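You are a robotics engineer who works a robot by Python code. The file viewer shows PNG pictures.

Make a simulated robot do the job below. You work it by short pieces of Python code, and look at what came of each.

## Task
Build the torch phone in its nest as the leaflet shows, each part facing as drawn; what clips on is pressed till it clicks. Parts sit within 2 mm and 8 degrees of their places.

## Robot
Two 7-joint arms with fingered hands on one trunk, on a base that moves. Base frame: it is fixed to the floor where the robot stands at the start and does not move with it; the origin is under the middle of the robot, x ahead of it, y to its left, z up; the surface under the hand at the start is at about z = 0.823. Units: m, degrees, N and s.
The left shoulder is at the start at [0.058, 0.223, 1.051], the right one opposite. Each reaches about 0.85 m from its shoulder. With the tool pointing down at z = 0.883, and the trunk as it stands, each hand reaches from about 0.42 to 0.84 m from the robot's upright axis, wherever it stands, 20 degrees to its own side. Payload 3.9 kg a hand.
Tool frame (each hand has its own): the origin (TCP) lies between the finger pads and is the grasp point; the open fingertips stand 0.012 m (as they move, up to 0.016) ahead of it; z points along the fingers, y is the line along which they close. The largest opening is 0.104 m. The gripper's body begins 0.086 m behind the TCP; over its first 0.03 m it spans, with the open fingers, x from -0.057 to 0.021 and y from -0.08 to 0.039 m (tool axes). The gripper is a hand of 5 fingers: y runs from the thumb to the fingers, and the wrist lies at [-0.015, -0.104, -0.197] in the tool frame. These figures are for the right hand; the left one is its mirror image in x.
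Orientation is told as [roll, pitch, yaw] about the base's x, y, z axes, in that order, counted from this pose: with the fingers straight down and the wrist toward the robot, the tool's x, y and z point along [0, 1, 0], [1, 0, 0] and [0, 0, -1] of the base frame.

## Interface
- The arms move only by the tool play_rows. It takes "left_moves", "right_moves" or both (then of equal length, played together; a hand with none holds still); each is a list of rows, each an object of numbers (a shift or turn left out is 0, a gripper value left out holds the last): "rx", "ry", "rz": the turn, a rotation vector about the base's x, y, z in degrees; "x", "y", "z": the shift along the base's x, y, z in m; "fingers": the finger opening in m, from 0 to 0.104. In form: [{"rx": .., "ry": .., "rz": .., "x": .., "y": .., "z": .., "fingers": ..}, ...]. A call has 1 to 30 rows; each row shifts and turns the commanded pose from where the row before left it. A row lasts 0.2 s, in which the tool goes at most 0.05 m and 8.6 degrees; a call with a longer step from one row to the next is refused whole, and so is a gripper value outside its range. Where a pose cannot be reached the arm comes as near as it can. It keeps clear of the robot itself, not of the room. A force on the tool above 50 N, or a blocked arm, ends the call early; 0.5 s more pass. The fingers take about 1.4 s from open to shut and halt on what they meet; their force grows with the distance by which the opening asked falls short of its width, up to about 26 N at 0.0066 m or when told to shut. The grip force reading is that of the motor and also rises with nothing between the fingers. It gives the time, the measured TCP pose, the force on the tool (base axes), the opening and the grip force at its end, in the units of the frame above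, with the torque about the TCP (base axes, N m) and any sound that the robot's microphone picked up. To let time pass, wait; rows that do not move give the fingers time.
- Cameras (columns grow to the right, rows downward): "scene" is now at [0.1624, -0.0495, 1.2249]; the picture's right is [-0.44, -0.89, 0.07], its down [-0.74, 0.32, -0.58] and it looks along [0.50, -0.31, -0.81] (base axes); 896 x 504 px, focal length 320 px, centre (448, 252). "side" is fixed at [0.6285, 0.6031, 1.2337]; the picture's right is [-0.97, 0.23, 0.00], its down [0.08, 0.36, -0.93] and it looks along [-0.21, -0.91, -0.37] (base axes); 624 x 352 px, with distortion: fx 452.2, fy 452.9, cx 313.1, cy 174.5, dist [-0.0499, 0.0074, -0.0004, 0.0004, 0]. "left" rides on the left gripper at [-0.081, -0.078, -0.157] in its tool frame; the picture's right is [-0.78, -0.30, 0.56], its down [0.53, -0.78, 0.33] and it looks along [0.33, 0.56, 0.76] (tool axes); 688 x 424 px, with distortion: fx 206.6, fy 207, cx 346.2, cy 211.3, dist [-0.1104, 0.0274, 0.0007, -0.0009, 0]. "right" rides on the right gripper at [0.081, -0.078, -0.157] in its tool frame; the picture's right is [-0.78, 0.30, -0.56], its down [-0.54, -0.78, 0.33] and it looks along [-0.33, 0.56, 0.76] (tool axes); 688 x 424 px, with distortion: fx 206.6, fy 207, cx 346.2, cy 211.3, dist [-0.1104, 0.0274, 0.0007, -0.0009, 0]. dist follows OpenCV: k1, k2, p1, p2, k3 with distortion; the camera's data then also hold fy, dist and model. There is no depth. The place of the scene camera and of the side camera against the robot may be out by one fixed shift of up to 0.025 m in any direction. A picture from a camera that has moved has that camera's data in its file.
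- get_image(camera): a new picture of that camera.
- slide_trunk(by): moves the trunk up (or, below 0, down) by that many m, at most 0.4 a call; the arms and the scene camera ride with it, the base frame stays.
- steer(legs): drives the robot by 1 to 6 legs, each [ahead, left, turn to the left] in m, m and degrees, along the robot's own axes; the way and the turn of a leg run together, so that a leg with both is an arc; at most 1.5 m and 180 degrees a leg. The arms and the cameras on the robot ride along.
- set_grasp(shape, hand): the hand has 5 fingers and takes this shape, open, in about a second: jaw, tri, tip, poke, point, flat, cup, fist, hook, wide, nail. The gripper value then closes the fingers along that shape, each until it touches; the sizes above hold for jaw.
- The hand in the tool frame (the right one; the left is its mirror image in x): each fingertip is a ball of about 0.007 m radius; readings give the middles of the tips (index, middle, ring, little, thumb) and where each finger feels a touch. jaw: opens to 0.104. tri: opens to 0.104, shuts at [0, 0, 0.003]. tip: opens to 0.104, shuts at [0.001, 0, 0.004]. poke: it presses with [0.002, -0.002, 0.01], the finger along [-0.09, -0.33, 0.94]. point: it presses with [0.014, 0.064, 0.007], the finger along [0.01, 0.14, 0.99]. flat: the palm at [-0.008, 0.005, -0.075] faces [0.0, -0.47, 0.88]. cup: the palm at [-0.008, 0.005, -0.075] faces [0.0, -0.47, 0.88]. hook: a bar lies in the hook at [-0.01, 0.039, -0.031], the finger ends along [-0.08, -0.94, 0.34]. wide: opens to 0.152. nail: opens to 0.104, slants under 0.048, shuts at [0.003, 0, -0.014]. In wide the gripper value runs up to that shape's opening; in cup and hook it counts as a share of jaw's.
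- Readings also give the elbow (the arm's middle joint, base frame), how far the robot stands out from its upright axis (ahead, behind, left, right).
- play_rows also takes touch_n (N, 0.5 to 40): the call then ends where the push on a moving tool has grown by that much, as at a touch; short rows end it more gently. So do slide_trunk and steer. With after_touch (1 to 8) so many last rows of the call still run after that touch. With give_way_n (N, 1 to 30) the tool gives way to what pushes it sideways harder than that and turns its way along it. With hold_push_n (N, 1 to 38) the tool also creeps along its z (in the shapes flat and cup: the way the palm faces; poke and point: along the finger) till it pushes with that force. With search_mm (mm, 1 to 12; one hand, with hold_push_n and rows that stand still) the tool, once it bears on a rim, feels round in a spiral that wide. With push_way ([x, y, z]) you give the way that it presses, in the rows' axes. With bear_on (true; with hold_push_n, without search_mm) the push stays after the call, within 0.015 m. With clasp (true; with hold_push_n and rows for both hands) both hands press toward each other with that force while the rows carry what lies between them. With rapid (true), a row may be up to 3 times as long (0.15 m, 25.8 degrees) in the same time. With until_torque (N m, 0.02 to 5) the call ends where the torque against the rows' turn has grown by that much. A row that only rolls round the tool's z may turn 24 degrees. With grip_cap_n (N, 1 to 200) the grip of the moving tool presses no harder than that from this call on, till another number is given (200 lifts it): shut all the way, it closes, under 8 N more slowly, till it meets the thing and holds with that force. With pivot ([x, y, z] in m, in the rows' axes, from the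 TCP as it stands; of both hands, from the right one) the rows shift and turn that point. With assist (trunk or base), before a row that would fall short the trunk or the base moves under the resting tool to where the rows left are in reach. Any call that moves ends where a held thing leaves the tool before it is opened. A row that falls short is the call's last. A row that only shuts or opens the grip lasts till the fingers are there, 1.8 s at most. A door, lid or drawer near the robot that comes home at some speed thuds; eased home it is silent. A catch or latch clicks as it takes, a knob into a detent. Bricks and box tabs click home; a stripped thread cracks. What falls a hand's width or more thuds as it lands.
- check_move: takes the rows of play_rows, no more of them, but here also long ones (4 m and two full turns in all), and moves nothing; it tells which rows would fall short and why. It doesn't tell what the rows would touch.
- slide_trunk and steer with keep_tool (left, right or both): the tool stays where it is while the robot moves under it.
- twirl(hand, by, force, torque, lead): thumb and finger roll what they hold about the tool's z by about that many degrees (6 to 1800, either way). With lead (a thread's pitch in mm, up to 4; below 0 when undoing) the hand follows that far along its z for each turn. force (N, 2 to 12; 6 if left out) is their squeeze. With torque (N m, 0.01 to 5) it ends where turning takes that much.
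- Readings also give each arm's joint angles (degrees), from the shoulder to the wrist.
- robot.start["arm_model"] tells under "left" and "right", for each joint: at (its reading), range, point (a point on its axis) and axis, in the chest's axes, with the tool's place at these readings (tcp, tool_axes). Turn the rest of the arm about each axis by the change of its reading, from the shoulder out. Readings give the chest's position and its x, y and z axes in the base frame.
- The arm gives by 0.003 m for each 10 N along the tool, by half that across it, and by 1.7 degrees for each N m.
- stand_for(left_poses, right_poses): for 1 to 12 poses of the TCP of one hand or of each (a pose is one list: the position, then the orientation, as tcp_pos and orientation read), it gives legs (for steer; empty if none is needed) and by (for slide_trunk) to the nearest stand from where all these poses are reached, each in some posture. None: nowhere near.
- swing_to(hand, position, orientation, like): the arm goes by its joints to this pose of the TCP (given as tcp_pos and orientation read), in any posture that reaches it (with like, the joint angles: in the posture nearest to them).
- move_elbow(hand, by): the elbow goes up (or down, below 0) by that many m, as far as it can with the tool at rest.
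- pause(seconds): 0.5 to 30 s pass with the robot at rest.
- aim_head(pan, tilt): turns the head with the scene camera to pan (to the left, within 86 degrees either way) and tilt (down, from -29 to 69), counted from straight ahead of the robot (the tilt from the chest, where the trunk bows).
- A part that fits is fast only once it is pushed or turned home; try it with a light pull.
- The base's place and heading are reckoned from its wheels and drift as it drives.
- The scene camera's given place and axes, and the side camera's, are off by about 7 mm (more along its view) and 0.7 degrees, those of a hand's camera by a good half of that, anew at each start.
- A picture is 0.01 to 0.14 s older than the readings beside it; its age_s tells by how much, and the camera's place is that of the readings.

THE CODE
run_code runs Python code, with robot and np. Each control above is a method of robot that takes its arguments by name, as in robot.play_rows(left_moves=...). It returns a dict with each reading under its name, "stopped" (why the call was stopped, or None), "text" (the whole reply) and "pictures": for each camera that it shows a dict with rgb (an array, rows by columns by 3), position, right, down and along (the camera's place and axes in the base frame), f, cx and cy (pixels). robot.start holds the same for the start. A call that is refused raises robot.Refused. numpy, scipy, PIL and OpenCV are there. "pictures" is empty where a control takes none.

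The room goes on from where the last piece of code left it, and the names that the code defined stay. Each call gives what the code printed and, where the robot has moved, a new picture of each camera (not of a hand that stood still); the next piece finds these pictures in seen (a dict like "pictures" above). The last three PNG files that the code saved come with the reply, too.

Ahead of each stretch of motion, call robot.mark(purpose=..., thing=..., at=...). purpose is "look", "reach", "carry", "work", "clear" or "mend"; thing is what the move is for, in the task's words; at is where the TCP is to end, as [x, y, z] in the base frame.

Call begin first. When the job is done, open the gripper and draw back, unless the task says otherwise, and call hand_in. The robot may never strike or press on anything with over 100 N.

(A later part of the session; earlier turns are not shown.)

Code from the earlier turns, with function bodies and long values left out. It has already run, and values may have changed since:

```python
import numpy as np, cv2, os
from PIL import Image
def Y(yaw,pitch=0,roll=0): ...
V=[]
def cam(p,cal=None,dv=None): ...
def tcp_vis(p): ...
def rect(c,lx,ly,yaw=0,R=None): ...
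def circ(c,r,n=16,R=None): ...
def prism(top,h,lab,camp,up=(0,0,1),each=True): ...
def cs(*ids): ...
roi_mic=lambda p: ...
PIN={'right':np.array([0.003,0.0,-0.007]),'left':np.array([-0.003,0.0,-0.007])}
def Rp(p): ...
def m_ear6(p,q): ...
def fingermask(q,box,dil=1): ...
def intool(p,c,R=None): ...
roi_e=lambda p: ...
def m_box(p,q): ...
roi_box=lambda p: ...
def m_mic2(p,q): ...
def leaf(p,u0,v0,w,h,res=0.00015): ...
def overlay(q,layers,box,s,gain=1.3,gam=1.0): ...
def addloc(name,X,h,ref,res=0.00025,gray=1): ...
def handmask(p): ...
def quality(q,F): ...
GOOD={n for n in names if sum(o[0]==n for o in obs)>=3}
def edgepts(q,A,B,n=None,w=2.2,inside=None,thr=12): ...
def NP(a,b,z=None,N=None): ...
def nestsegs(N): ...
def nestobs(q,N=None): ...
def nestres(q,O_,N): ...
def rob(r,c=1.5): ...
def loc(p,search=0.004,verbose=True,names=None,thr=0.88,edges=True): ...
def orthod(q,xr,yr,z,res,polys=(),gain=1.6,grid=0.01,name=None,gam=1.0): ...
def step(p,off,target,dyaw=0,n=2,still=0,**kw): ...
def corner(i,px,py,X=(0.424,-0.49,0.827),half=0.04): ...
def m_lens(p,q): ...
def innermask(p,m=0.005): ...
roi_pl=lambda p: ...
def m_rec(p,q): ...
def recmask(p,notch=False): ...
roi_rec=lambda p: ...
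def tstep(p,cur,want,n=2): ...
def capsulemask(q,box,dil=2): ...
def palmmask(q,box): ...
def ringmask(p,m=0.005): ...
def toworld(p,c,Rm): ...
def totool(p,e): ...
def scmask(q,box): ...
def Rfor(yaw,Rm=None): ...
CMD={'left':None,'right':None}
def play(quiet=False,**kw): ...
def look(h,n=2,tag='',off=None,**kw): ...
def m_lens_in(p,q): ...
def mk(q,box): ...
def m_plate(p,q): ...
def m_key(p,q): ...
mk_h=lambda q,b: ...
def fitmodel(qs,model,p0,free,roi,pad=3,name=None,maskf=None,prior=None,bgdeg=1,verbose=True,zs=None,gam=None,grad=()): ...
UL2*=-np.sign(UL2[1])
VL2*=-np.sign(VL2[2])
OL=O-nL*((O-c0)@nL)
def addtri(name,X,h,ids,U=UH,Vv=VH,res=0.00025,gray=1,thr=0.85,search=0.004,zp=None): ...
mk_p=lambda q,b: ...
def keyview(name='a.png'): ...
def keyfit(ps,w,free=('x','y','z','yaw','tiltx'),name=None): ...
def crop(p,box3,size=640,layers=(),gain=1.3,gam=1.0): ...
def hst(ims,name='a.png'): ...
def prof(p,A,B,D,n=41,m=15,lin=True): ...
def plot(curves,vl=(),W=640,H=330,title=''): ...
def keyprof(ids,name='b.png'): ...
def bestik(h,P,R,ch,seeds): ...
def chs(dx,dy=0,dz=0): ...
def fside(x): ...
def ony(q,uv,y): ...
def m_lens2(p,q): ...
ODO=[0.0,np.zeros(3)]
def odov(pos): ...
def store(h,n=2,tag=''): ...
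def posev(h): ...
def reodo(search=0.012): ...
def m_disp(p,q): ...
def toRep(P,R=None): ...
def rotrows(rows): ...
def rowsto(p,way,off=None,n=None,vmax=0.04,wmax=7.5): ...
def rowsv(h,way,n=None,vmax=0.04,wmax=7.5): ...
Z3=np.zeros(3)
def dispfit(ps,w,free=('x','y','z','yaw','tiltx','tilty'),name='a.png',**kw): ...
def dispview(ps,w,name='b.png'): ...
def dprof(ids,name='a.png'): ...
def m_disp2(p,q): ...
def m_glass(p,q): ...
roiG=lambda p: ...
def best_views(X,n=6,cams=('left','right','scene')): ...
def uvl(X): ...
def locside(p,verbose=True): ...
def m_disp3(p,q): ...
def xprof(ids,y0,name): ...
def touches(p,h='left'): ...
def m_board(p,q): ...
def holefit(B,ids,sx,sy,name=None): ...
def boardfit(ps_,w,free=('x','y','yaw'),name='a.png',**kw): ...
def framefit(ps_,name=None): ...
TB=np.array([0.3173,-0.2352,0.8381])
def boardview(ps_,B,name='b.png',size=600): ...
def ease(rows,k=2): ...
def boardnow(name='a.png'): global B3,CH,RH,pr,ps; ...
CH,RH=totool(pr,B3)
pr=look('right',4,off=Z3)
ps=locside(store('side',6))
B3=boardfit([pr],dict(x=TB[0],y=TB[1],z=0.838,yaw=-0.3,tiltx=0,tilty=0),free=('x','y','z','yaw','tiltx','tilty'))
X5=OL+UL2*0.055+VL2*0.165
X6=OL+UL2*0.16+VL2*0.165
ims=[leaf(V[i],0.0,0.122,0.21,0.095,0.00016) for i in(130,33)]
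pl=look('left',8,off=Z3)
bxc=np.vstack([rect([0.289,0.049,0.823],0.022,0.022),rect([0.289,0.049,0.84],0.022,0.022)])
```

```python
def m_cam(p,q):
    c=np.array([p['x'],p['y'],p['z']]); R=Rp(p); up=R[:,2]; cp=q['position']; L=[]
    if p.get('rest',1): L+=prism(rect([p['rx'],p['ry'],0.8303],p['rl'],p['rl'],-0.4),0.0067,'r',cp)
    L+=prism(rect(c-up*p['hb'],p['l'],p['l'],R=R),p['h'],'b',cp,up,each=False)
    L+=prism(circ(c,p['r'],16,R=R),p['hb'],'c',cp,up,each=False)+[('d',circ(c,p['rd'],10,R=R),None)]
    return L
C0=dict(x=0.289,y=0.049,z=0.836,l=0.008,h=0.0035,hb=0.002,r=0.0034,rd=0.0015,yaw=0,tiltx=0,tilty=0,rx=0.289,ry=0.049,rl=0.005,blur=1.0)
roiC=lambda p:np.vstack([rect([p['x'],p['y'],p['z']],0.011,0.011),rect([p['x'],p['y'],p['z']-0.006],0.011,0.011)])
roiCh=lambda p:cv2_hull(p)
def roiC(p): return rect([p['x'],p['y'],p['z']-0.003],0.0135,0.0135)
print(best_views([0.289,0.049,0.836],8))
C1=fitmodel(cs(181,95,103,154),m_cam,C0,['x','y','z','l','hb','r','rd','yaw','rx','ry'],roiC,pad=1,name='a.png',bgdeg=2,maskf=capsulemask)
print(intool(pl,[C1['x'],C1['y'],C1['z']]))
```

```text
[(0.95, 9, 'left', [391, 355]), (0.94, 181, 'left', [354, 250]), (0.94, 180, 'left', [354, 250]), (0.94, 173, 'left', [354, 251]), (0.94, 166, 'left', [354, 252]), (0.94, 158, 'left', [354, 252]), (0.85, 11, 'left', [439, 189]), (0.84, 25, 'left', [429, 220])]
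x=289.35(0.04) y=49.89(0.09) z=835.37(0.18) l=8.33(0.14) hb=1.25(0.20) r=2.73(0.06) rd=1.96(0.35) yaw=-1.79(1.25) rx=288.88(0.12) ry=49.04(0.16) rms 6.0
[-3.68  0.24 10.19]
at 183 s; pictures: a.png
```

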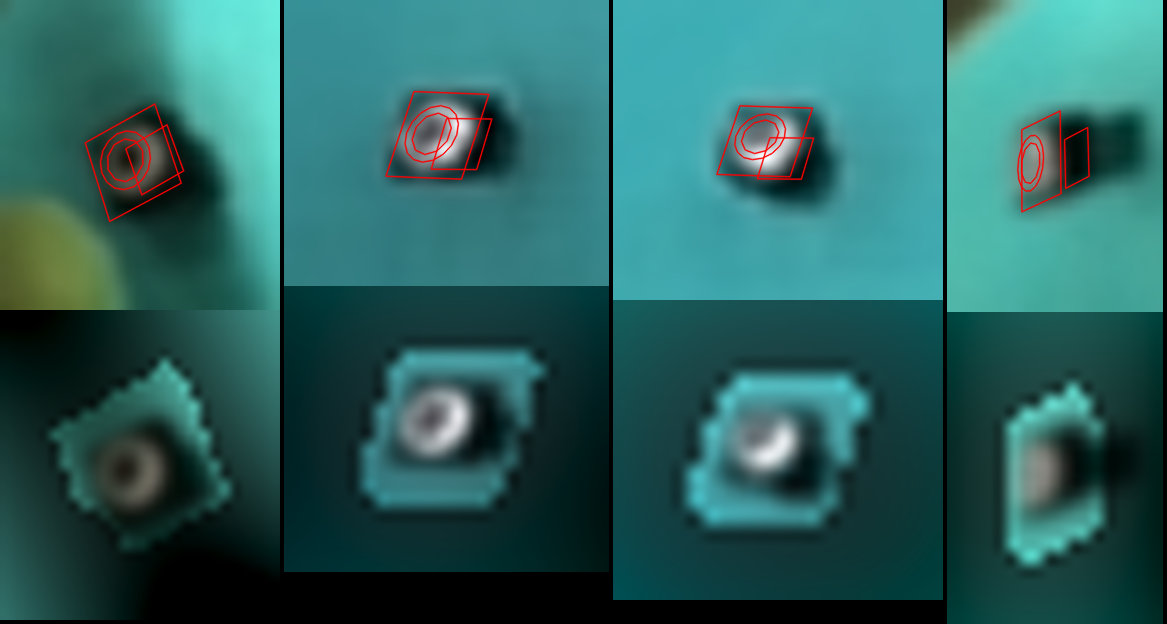

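```python
robot.mark(purpose='reach',thing='camera',at=[0.292,0.047,0.825])
GL=np.array([-0.003,-0.0028,-0.0103]); GR=np.array([0.002,-0.002,-0.0092])
SPK=dict(x=0.4531,y=-0.247,z=0.8275,r=0.0096,h=0.0039,ri=0.0052,yaw=0,tiltx=0,tilty=0,blur=1.0)
rr=rowsto(pr,[([0.42,-0.243,0.868],Y(-30),0.027),([SPK['x'],SPK['y'],SPK['z']+0.016],Y(-42),0.027)],GR); n=len(rr)
rl=rowsto(pl,[([C1['x'],C1['y'],C1['z']+0.007],Y(-90.6),0.017)],GL,n=n)
c=robot.check_move(left_moves=rl,right_moves=rr); print(n,c['text'][:60])
r=play(left_moves=rl+[dict()],right_moves=rr+[dict()])
pl=look('left',6,off=GL); pr=look('right',4,off=GR); psn=look('scene',6)
C2=fitmodel([cam(pl)],m_cam,C1,['x','y','yaw'],roiC,pad=0,name='a.png',bgdeg=2,maskf=capsulemask); print(intool(pl,[C2['x'],C2['y'],C2['z']]))
def m_spk(p,q):
    c=np.array([p['x'],p['y'],p['z']]); R=Rp(p); up=R[:,2]
    return prism(circ(c,p['r'],24,R=R),p['h'],'b',q['position'],up,each=False)+[('k',circ(c,p['rk'],24,R=R),None),('w',circ(c,p['ri'],20,R=R),None)]
SPK['rk']=0.008
roiS=lambda p:circ([p['x'],p['y'],p['z']-0.001],p['r']+0.001,16)
S1=fitmodel([cam(pr),cam(V[95]),cam(V[152])],m_spk,SPK,['x','y','z','r','rk','ri'],roiS,pad=2,name='b.png',bgdeg=1,maskf=capsulemask,grad=('bs',))
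print(intool(pr,[S1['x'],S1['y'],S1['z']]))
```

```text
6 every row is in reach
left fingertips at the last pose, as n
t=185.6 stopped=None
 left pos [0.2865, 0.0499, 0.8332] ori [0.0, -0.1, -90.2] F [-0.2, 0.5, -0.3] meanF None gap 0.0179 grip 0.1
   tips [-0.0031, 0.0155, -0.0138] [-0.0023, -0.0172, -0.0155] touch None
 right pos [0.4513, -0.2456, 0.8337] ori [-0.2, -0.1, -41.5] F [0.4, -0.4, -0.7] meanF None gap 0.0274 grip 0.0
   tips [0.0021, 0.0214, -0.0146] [0.0018, -0.0212, -0.015] touch None
view 182 left n 9 med 0.07 max 0.27 edges 80 0.15 [ 0.1  -0.08 -0.53] [ 5.6 -2.1 -0.1] ['covhole']
  tcp [0.2921 0.047  0.8328] [0.04, -0.04, -90.65] point [0.2891  0.04989 0.84309] vis-cmd [ 3.3 -0.2 -0.1]
view 183 right n 14 med 0.11 max 1.16 edges 45 0.06 [-0.04 -0.1  -0.56] [ 3.5 -4.8  0.1] ['screwR', 'sd', 'spudR']
  tcp [ 0.4536 -0.2494  0.834 ] [-0.12, -0.38, -41.95] point [ 0.45344 -0.24652  0.84316] vis-cmd [ 2.  -1.4 -3.8]
view 184 scene n 21 med 0.06 max 0.27 edges 50 0.09 [-0.06  0.03 -0.6 ] [ 3.   1.1 -0. ] ['screwL', 'covhole', 'spudL']
x=289.16(0.06) y=50.00(0.06) yaw=2.82(2.48) rms 1.1
[-2.95 -2.92 -2.58]
x=453.54(0.06) y=-246.97(0.05) z=827.59(0.08) r=9.24(0.11) rk=8.61(0.16) ri=5.71(0.08) rms 9.5
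[ 1.76 -1.73  6.38]
at 186 s; pictures: scene, right, left, side, a.png, b.png
```

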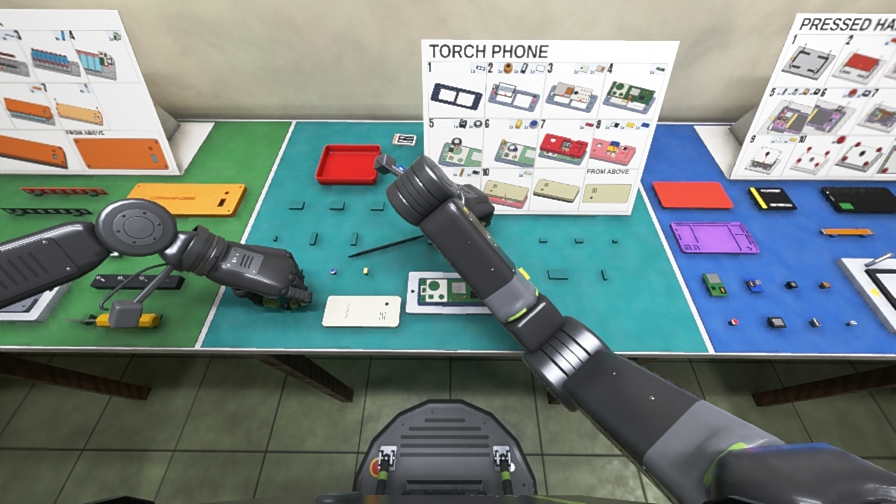

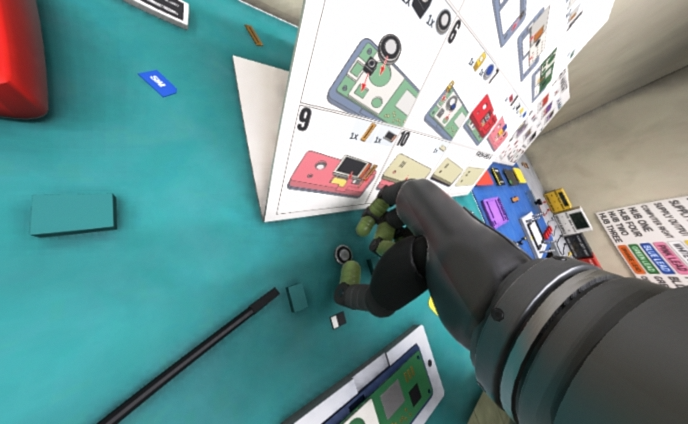

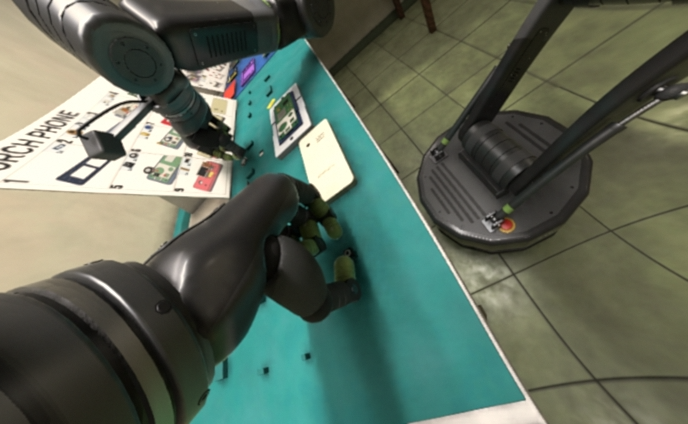

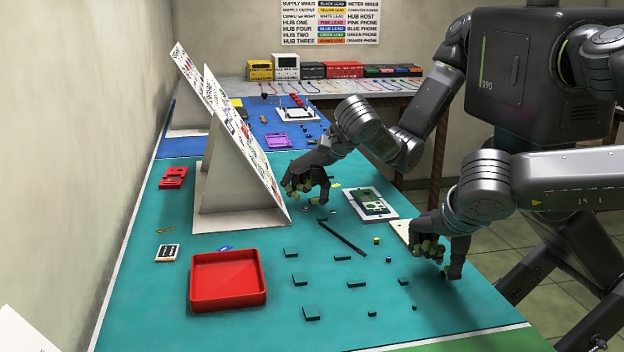

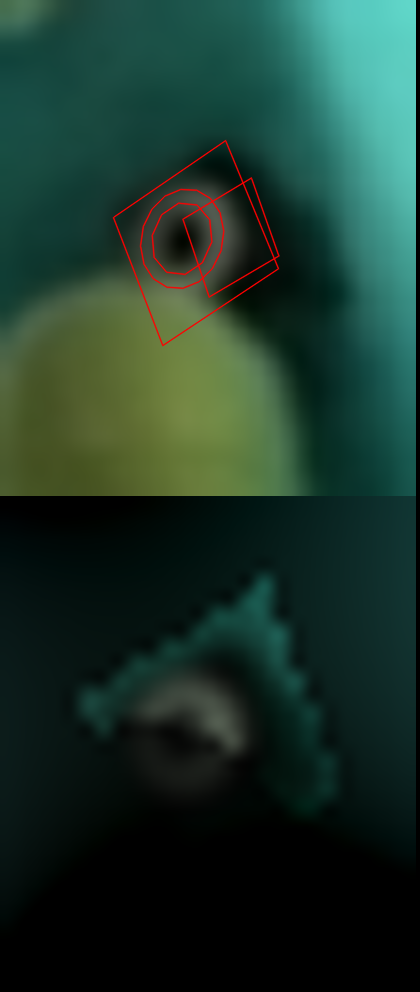

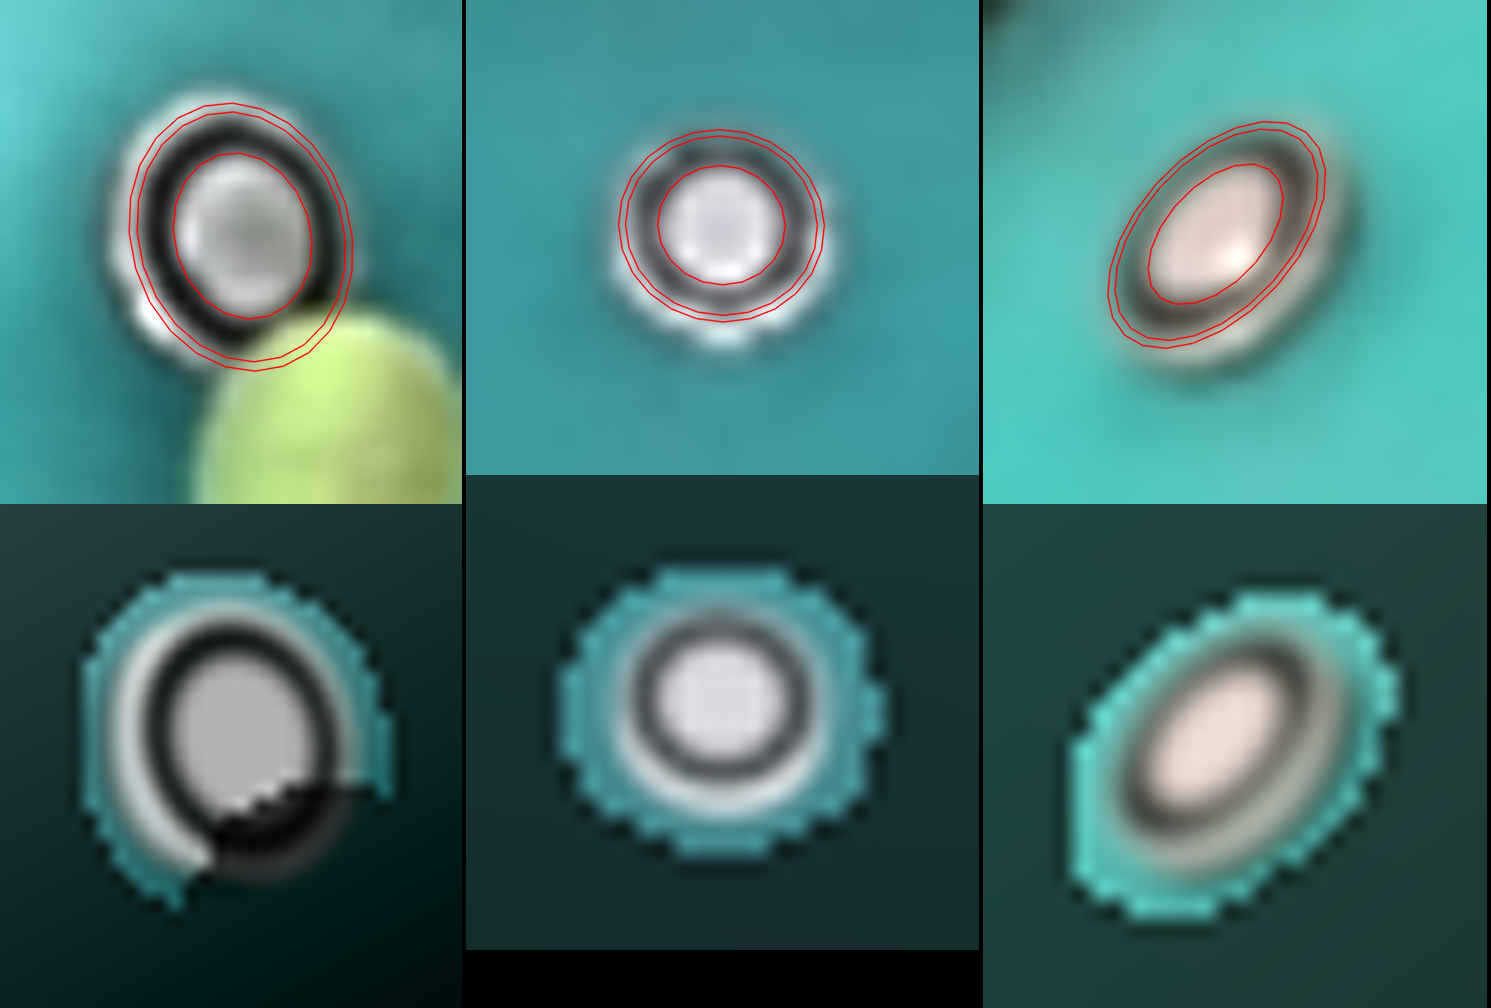

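```python
GOOD.discard('spk') if isinstance(GOOD,set) else GOOD.remove('spk')
GR=np.array([0.002,-0.002,-0.0095])
rl=rotrows(tstep(pl,[-2.95,-2.92,-2.58],GL*1e3,3)); rr=rotrows(tstep(pr,[1.76,-1.73,6.38],GR*1e3,3))
r=play(left_moves=rl+[dict()],right_moves=rr+[dict()],touch_n=3)
pl=look('left',4,off=GL); pr=look('right',4,off=GR)
S2=fitmodel([cam(pr)],m_spk,S1,['x','y'],roiS,pad=1,name='b.png',bgdeg=1,maskf=capsulemask,grad=('bs',))
print(intool(pr,[S2['x'],S2['y'],S2['z']]), intool(pl,[C2['x'],C2['y'],C2['z']]))
```

```text
t=186.9 stopped=None
 left pos [0.2861, 0.0499, 0.8248] ori [0.0, -0.2, -90.2] F [0.4, -1.1, -0.7] meanF None gap 0.0179 grip 0.0
   tips [-0.0031, 0.0155, -0.0138] [-0.0023, -0.0172, -0.0155] touch None
 right pos [0.4516, -0.2464, 0.8181] ori [-0.3, -0.1, -41.5] F [-0.4, -0.7, -0.3] meanF None gap 0.0274 grip 0.1
   tips [0.0021, 0.0214, -0.0146] [0.0018, -0.0212, -0.015] touch None
view 185 left n 6 med 0.12 max 0.23 edges 80 0.11 [ 0.15 -0.02 -0.54] [ 4.3 -2.4  0.7] ['covhole']
  tcp [0.292  0.0469 0.8255] [0.06, 0.08, -90.68] point [0.28907 0.0497  0.8358 ] vis-cmd [ 3.2 -0.5  0.3]
view 186 right n 12 med 0.15 max 1.25 edges 39 0.04 [-0.03 -0.24 -0.5 ] [ 4.3 -4.3  0.1] ['screwR', 'spudR']
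  tcp [ 0.4549 -0.2505  0.818 ] [-0.11, -0.37, -41.93] point [ 0.45472 -0.24766  0.82748] vis-cmd [ 3.2 -2.1 -3.9]
x=453.54(0.07) y=-247.02(0.07) rms 9.4
[ 1.68 -3.31 -9.61] [-2.91 -3.11 -9.87]
at 187 s; pictures: scene, right, left, side, b.png
```

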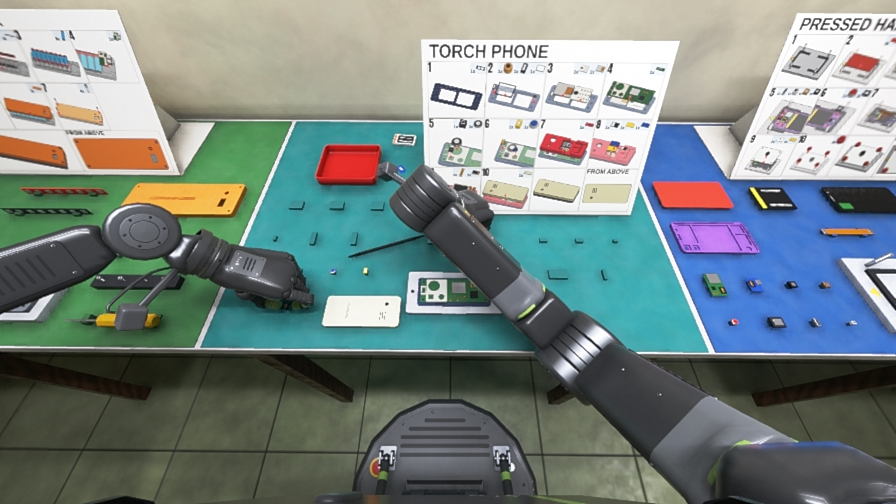

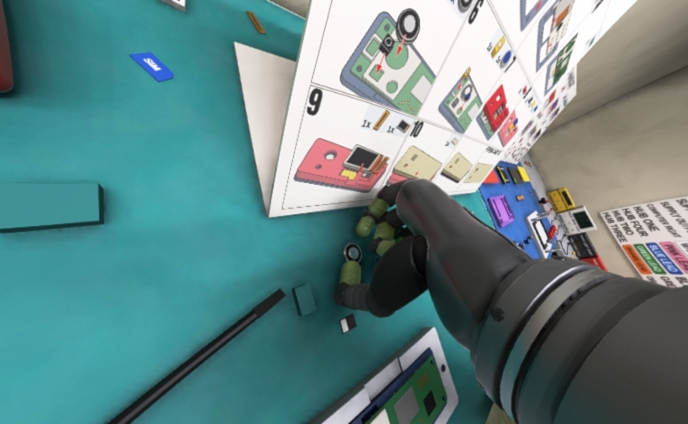

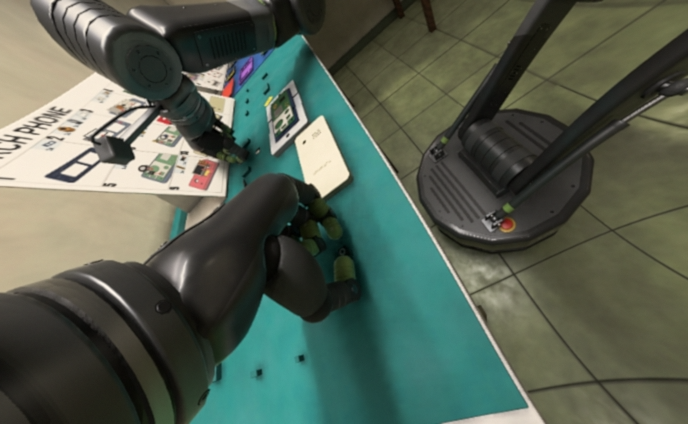

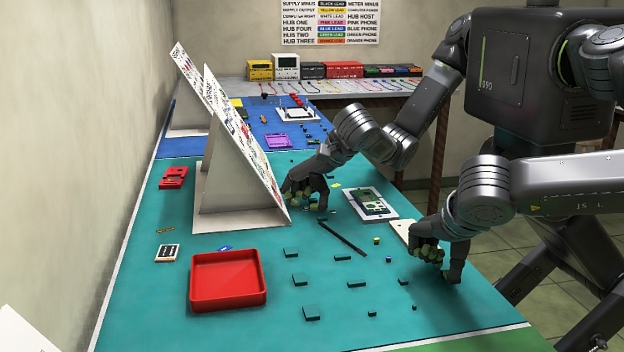

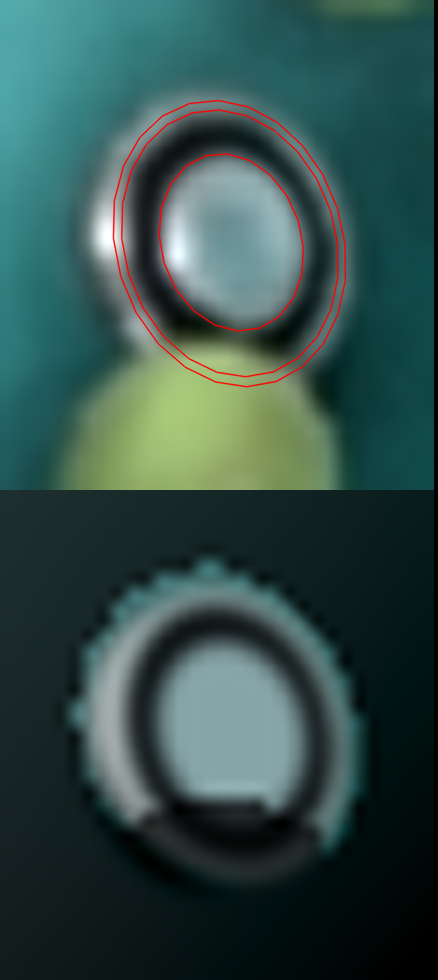

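```python
r=play(left_moves=[dict(z=-0.0005),dict(fingers=0),dict(),dict(),dict()],right_moves=[dict(),dict(fingers=0),dict(),dict(),dict()],grip_cap_n=3)
pl=look('left',4,off=GL); pr=look('right',4,off=GR)
S2=fitmodel([cam(pr)],m_spk,S1,['x','y'],roiS,pad=1,name='b.png',bgdeg=1,maskf=capsulemask,grad=('bs',))
print(intool(pr,[S2['x'],S2['y'],S2['z']]), intool(pl,[C2['x'],C2['y'],C2['z']]))
hst([crop(pl,bxc,gam=0.5,gain=1.0,size=500),crop(look('scene',4),bxc,gam=0.5,gain=1.0,size=400)],'a.png')
```

```text
t=188.7 stopped=None
 left pos [0.2861, 0.0497, 0.8265] ori [0.0, 0.0, -90.1] F [-0.8, 0.8, 1.8] meanF [-0.28, -0.16, 1.92] gap 0.003 grip 3.0
   tips [-0.005, 0.0076, -0.0131] [-0.0023, -0.0121, -0.0153] touch [[-0.0003, 0.0021, -0.008], None, None, None, [-0.0002, -0.0069, -0.0078]]
 right pos [0.4514, -0.2464, 0.8185] ori [-0.2, -0.1, -41.5] F [0.1, 0.4, 0.2] meanF [0.14, 0.52, 0.37] gap 0.0129 grip 2.7
   tips [0.0029, 0.0139, -0.0137] [0.0024, -0.0158, -0.0153] touch [[0.0006, 0.0095, -0.0073], None, None, None, [-0.0005, -0.0103, -0.0067]]
view 187 left n 7 med 0.22 max 0.23 edges 80 0.09 [ 0.09  0.02 -0.49] [ 4.1 -2.5  1.1] ['covhole']
  tcp [0.2917 0.0467 0.8264] [0.11, 0.09, -90.62] point [0.28871 0.04957 0.83675] vis-cmd [ 2.9 -0.6  1.8]
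view 188 right n 12 med 0.18 max 1.22 edges 39 0.04 [-0.02 -0.23 -0.49] [ 4.3 -4.3  0.3] ['screwR', 'spudR']
  tcp [ 0.4547 -0.2505  0.8185] [-0.07, -0.36, -41.89] point [ 0.45451 -0.24764  0.82803] vis-cmd [ 3.  -2.  -3.4]
x=455.49(0.08) y=-248.41(0.06) rms 7.9
[ 2.08 -0.76 -9.05] [-2.55 -3.24 -8.92]
view 189 scene n 23 med 0.07 max 0.48 edges 52 0.08 [-0.07  0.05 -0.6 ] [3.  1.1 0.1] ['screwL', 'covhole', 'spudL']
at 189 s; pictures: scene, right, left, side, b.png, a.png
```

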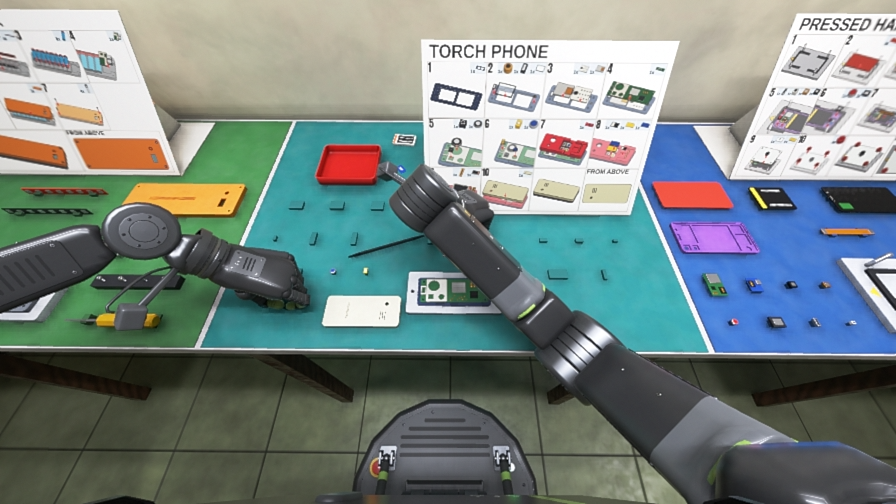

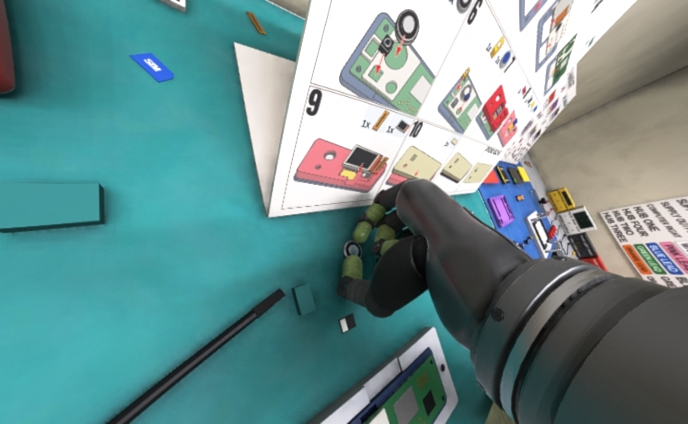

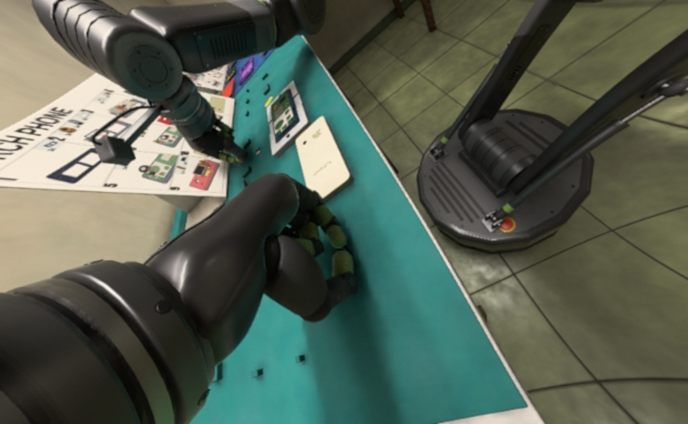

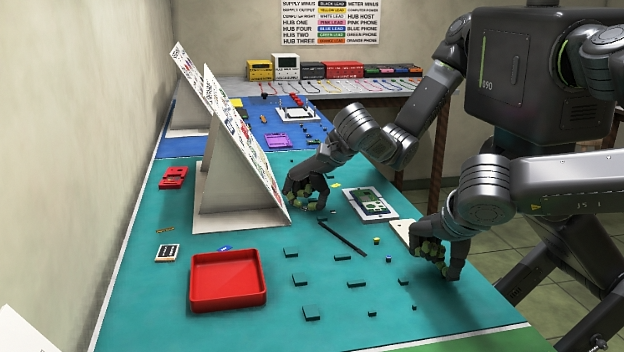

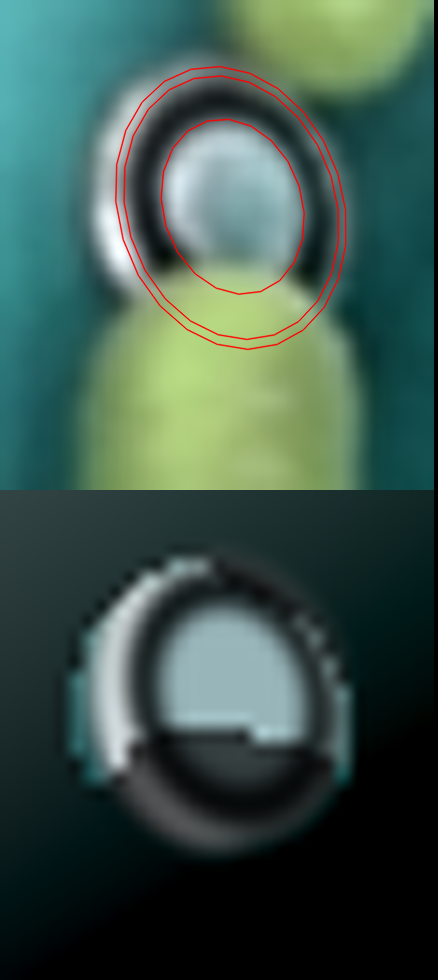

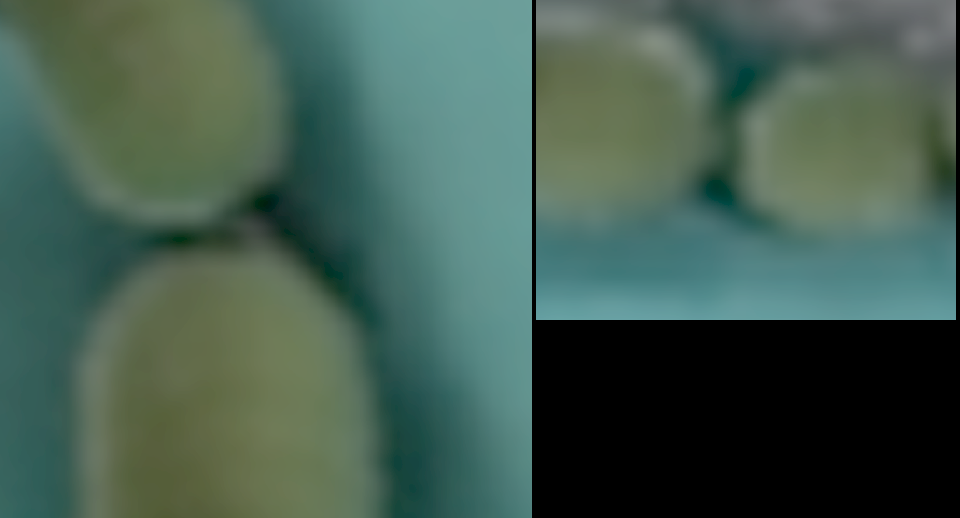

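```python
robot.mark(purpose='carry',thing='speaker',at=[0.325,-0.20,0.834])
up=[dict(z=0.002),dict(z=0.004),dict(z=0.008)]
r=play(left_moves=up+[dict(z=0.004),dict()],right_moves=up+[dict(z=0.012,x=-0.005),dict()])
pl=look('left',4,off=GL); pr=look('right',4,off=GR); psn=look('scene',4)
t,R=tcp_vis(pr); w=t+R@np.array([2.08,-0.76,-9.05])*1e-3
S2=fitmodel([cam(pr)],m_spk,dict(S1,x=w[0],y=w[1],z=w[2]),['x','y'],roiS,pad=1,name='b.png',bgdeg=1,maskf=capsulemask,grad=('bs',))
print(intool(pr,[S2['x'],S2['y'],S2['z']]))
t,R=tcp_vis(pl); w=t+R@np.array([-2.55,-2.5,-8.5])*1e-3; bxh=np.vstack([rect(w-[0,0,0.02],0.022,0.022),rect(w+[0,0,0.005],0.022,0.022)])
ps=store('side',4)
hst([crop(pl,bxh,gam=0.5,gain=1.0,size=450),crop(psn,bxh,gam=0.5,gain=1.0,size=400),crop(ps,bxh,gam=0.5,gain=1.0,size=400)],'a.png')
Bn=boardfit([psn],B3,free=('x','y','yaw'),name='c.png')
```

```text
t=190.3 stopped=None
 left pos [0.2868, 0.05, 0.844] ori [0.0, -0.1, -90.2] F [-0.4, 0.0, -0.2] meanF None gap 0.0024 grip 3.6
   tips [-0.005, 0.0076, -0.0131] [-0.0023, -0.0121, -0.0153] touch [[0.0002, 0.0023, -0.0077], None, None, None, [0.0003, -0.007, -0.0088]]
 right pos [0.4471, -0.2464, 0.8442] ori [-0.2, -0.1, -41.5] F [0.3, -0.4, 0.1] meanF None gap 0.0129 grip 3.0
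   tips [0.0029, 0.0139, -0.0137] [0.0024, -0.0158, -0.0153] touch [[0.0009, 0.0088, -0.0067], None, None, None, [-0.0004, -0.0108, -0.0069]]
view 190 left n 10 med 0.08 max 0.25 edges 80 0.10 [ 0.12 -0.09 -0.51] [ 6.4 -2.1  0.2] ['covhole']
  tcp [0.2915 0.0466 0.8433] [0.04, 0.0, -90.65] point [0.28849 0.04939 0.85363] vis-cmd [ 2.6 -0.8  0.6]
view 191 right n 15 med 0.12 max 1.10 edges 49 0.06 [-0.03 -0.17 -0.67] [ 3.9 -4.9  0.2] ['screwR', 'sd', 'spudR']
  tcp [ 0.4493 -0.2506  0.8446] [-0.14, -0.33, -41.96] point [ 0.44916 -0.24768  0.85411] vis-cmd [ 2.6 -2.1 -3.3]
view 192 scene n 22 med 0.07 max 0.24 edges 47 0.13 [-0.06  0.03 -0.61] [ 3.   1.  -0.1] ['screwL', 'covhole', 'simY', 'spudL']
x=450.21(0.09) y=-248.20(0.07) rms 8.0
[ 2.31 -0.87 -9.05]
x=316.73(0.10) y=-235.66(0.06) yaw=-0.05(0.15) rms 17.4
at 190 s; pictures: scene, right, left, side, b.png, a.png, c.png
```

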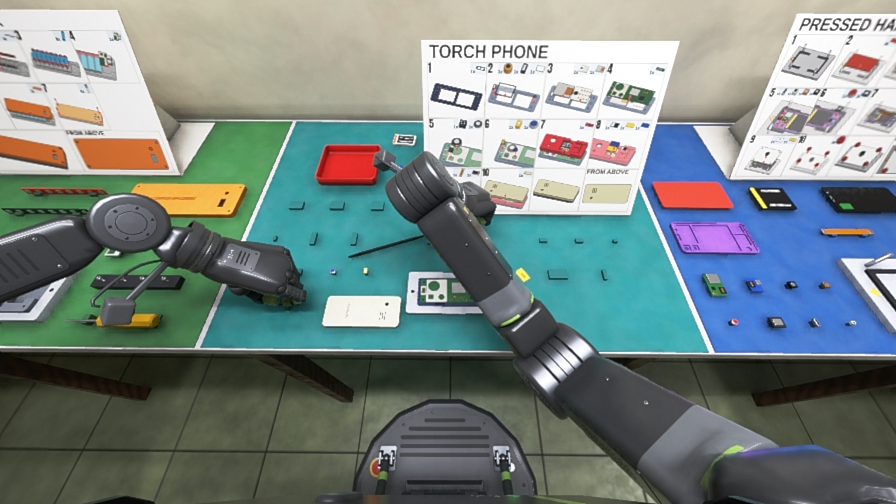

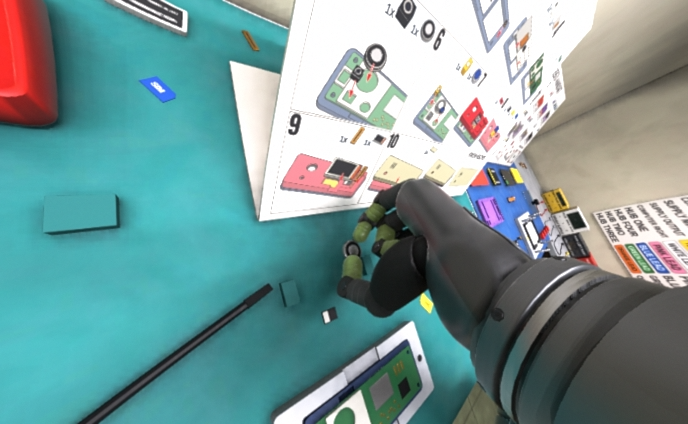

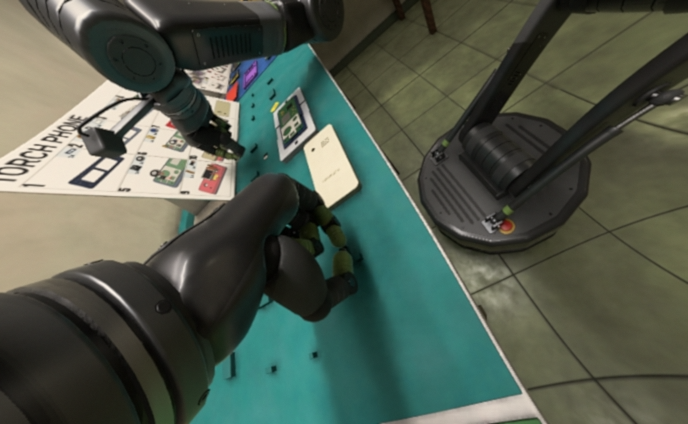

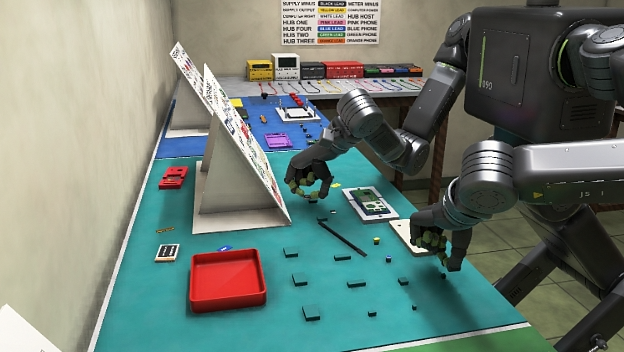

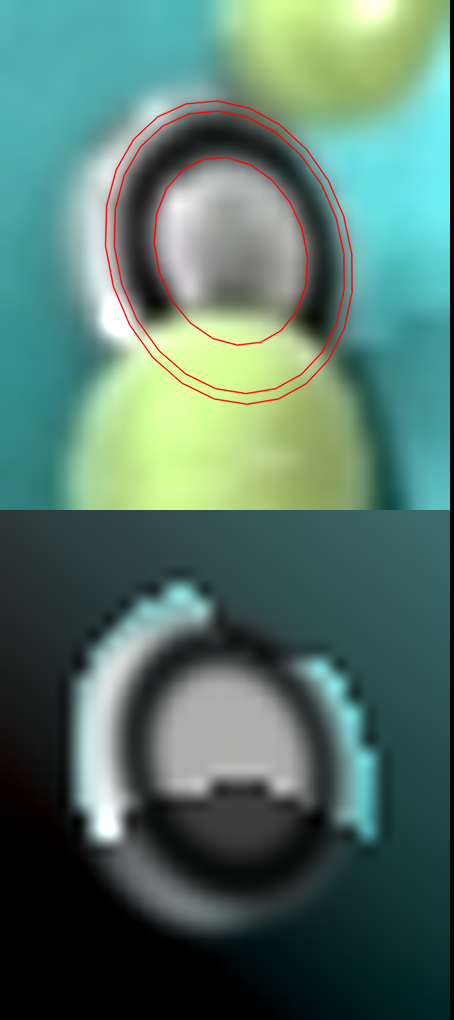

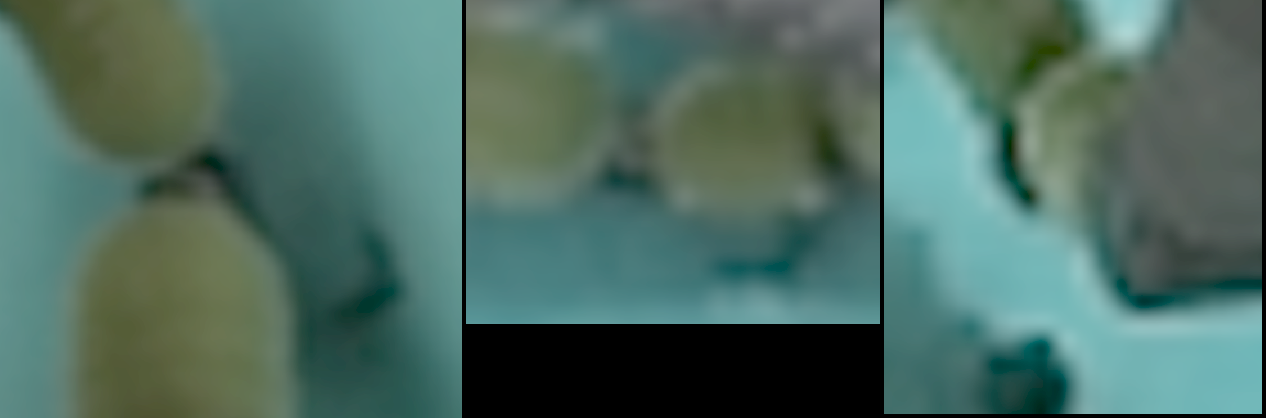

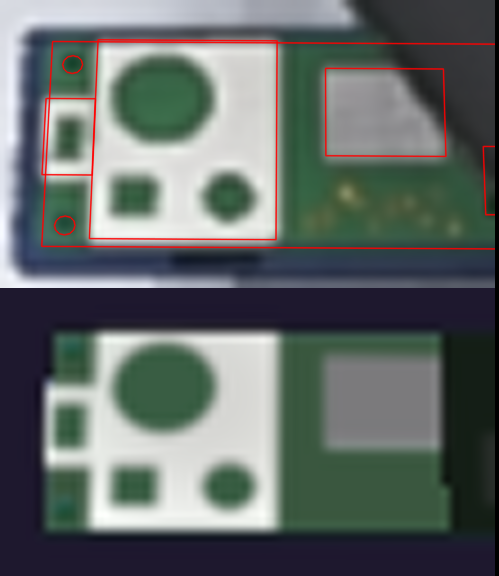

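```python
import inspect
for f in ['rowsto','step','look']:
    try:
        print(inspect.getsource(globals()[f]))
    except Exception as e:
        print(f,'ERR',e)
import dis
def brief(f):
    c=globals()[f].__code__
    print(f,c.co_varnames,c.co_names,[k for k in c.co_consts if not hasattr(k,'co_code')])
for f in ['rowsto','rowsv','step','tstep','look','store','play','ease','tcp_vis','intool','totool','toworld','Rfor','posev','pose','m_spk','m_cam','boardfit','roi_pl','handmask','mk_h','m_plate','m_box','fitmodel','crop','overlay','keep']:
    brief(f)
print(V[191].keys())
print(Z3,CH,ODO,CMD, RH if 'RH' in globals() else None)
from PIL import Image
Image.fromarray(V[192]['rgb'].astype(np.uint8)).save('a.png')
Image.fromarray(V[191]['rgb'].astype(np.uint8)).save('b.png')
```

```text
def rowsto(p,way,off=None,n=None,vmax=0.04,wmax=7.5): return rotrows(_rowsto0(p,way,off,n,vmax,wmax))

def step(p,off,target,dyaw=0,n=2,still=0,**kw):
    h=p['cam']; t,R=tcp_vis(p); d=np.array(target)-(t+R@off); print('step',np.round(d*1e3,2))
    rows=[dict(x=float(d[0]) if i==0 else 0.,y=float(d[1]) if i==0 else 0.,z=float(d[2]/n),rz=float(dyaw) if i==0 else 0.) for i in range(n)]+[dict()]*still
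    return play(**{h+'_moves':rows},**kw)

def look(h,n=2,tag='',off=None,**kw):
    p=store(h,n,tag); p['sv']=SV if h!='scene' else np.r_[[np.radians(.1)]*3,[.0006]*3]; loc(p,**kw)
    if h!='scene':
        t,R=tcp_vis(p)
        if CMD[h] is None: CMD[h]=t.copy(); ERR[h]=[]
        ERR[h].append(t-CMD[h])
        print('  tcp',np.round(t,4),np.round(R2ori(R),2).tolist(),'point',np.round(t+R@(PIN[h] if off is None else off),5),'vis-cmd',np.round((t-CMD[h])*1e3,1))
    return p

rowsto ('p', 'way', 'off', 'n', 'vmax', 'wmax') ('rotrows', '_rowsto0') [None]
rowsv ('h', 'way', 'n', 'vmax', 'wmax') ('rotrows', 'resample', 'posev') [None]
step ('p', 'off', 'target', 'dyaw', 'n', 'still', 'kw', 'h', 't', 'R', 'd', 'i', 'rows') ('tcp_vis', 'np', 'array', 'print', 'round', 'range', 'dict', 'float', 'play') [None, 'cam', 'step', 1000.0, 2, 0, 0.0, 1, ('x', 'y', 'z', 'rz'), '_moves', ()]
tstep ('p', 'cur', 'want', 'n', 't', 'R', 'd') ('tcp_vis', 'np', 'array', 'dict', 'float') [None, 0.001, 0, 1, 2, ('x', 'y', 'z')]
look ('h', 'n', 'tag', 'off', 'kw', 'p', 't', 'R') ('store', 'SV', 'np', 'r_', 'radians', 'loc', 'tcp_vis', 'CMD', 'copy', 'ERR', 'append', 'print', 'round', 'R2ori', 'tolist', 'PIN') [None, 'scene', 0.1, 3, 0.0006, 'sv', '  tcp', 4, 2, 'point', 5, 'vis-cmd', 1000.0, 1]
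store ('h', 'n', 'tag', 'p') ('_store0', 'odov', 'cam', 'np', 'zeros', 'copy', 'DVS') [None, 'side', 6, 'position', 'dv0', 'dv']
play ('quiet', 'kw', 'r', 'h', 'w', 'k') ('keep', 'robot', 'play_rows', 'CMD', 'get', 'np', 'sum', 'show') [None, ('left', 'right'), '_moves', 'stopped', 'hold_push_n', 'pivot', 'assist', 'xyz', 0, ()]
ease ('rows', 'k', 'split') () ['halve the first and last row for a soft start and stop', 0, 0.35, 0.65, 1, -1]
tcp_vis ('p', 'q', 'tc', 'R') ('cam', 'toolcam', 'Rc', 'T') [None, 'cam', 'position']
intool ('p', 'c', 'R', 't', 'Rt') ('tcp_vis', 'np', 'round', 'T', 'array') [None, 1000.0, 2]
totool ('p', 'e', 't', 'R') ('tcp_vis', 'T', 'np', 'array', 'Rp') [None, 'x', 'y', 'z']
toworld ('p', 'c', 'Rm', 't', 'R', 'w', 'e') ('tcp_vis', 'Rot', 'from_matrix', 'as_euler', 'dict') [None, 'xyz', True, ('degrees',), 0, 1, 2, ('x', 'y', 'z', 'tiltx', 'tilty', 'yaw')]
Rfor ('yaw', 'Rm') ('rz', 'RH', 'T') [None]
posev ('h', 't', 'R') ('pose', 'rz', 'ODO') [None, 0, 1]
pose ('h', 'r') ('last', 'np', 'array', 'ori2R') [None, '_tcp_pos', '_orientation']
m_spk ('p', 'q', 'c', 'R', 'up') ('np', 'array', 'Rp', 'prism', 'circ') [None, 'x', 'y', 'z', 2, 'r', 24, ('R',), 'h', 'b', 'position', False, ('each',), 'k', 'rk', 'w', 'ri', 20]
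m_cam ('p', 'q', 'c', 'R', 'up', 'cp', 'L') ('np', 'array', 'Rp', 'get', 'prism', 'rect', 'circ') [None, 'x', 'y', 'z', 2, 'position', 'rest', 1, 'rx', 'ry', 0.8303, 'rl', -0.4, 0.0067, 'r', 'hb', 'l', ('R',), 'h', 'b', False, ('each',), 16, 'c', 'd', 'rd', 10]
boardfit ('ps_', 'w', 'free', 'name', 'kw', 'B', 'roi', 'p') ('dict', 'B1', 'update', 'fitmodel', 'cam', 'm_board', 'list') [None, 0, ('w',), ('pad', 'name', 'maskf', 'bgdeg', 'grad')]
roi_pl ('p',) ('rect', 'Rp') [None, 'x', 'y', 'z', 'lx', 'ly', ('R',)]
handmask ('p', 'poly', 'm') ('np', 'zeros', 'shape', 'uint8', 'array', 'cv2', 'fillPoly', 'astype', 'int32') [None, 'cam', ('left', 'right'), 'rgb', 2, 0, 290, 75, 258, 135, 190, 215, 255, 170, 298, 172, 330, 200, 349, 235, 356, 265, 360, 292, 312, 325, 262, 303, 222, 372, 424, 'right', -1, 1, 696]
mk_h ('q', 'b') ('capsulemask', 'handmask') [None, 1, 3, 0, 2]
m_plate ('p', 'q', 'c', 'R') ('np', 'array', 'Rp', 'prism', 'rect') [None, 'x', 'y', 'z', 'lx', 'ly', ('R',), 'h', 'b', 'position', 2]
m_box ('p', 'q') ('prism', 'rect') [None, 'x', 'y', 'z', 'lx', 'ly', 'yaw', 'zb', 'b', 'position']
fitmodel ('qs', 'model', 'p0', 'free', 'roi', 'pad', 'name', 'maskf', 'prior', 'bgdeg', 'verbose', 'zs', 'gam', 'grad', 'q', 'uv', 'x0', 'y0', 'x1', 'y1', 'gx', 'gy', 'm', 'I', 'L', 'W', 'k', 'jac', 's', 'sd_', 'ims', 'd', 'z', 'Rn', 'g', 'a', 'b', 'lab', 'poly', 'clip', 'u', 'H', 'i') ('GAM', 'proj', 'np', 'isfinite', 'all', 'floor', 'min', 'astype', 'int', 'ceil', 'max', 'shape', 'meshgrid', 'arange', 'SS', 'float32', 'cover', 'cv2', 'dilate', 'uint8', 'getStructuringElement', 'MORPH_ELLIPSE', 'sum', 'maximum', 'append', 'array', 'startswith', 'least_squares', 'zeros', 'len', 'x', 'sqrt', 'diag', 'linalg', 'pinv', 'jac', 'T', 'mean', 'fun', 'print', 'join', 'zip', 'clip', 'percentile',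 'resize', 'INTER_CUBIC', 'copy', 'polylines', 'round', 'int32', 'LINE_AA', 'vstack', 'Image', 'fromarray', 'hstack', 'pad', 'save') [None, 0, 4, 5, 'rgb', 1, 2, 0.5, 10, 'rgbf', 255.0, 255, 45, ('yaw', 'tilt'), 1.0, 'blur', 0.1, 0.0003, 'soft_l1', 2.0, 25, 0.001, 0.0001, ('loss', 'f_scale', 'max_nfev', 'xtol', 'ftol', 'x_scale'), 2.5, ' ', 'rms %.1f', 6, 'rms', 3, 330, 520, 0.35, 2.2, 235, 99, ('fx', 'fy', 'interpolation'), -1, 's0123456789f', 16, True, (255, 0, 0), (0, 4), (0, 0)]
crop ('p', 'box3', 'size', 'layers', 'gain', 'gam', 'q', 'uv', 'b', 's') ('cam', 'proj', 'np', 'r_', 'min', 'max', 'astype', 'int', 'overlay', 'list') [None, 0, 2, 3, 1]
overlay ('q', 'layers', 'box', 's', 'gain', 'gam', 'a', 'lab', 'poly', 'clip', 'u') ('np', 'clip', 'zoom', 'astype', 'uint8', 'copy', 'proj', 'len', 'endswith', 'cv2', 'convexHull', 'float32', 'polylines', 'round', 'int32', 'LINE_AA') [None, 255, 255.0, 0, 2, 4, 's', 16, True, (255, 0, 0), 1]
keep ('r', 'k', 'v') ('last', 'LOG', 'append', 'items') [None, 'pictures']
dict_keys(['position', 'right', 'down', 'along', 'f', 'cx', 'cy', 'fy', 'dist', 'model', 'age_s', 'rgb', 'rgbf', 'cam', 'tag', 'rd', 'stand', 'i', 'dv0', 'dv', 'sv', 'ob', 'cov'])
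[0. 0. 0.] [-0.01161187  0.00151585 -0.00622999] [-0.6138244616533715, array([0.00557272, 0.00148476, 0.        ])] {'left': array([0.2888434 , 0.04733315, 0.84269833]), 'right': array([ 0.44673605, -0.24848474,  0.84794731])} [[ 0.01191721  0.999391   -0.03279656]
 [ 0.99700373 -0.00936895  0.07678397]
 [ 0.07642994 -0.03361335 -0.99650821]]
at 190 s; pictures: a.png, b.png
```

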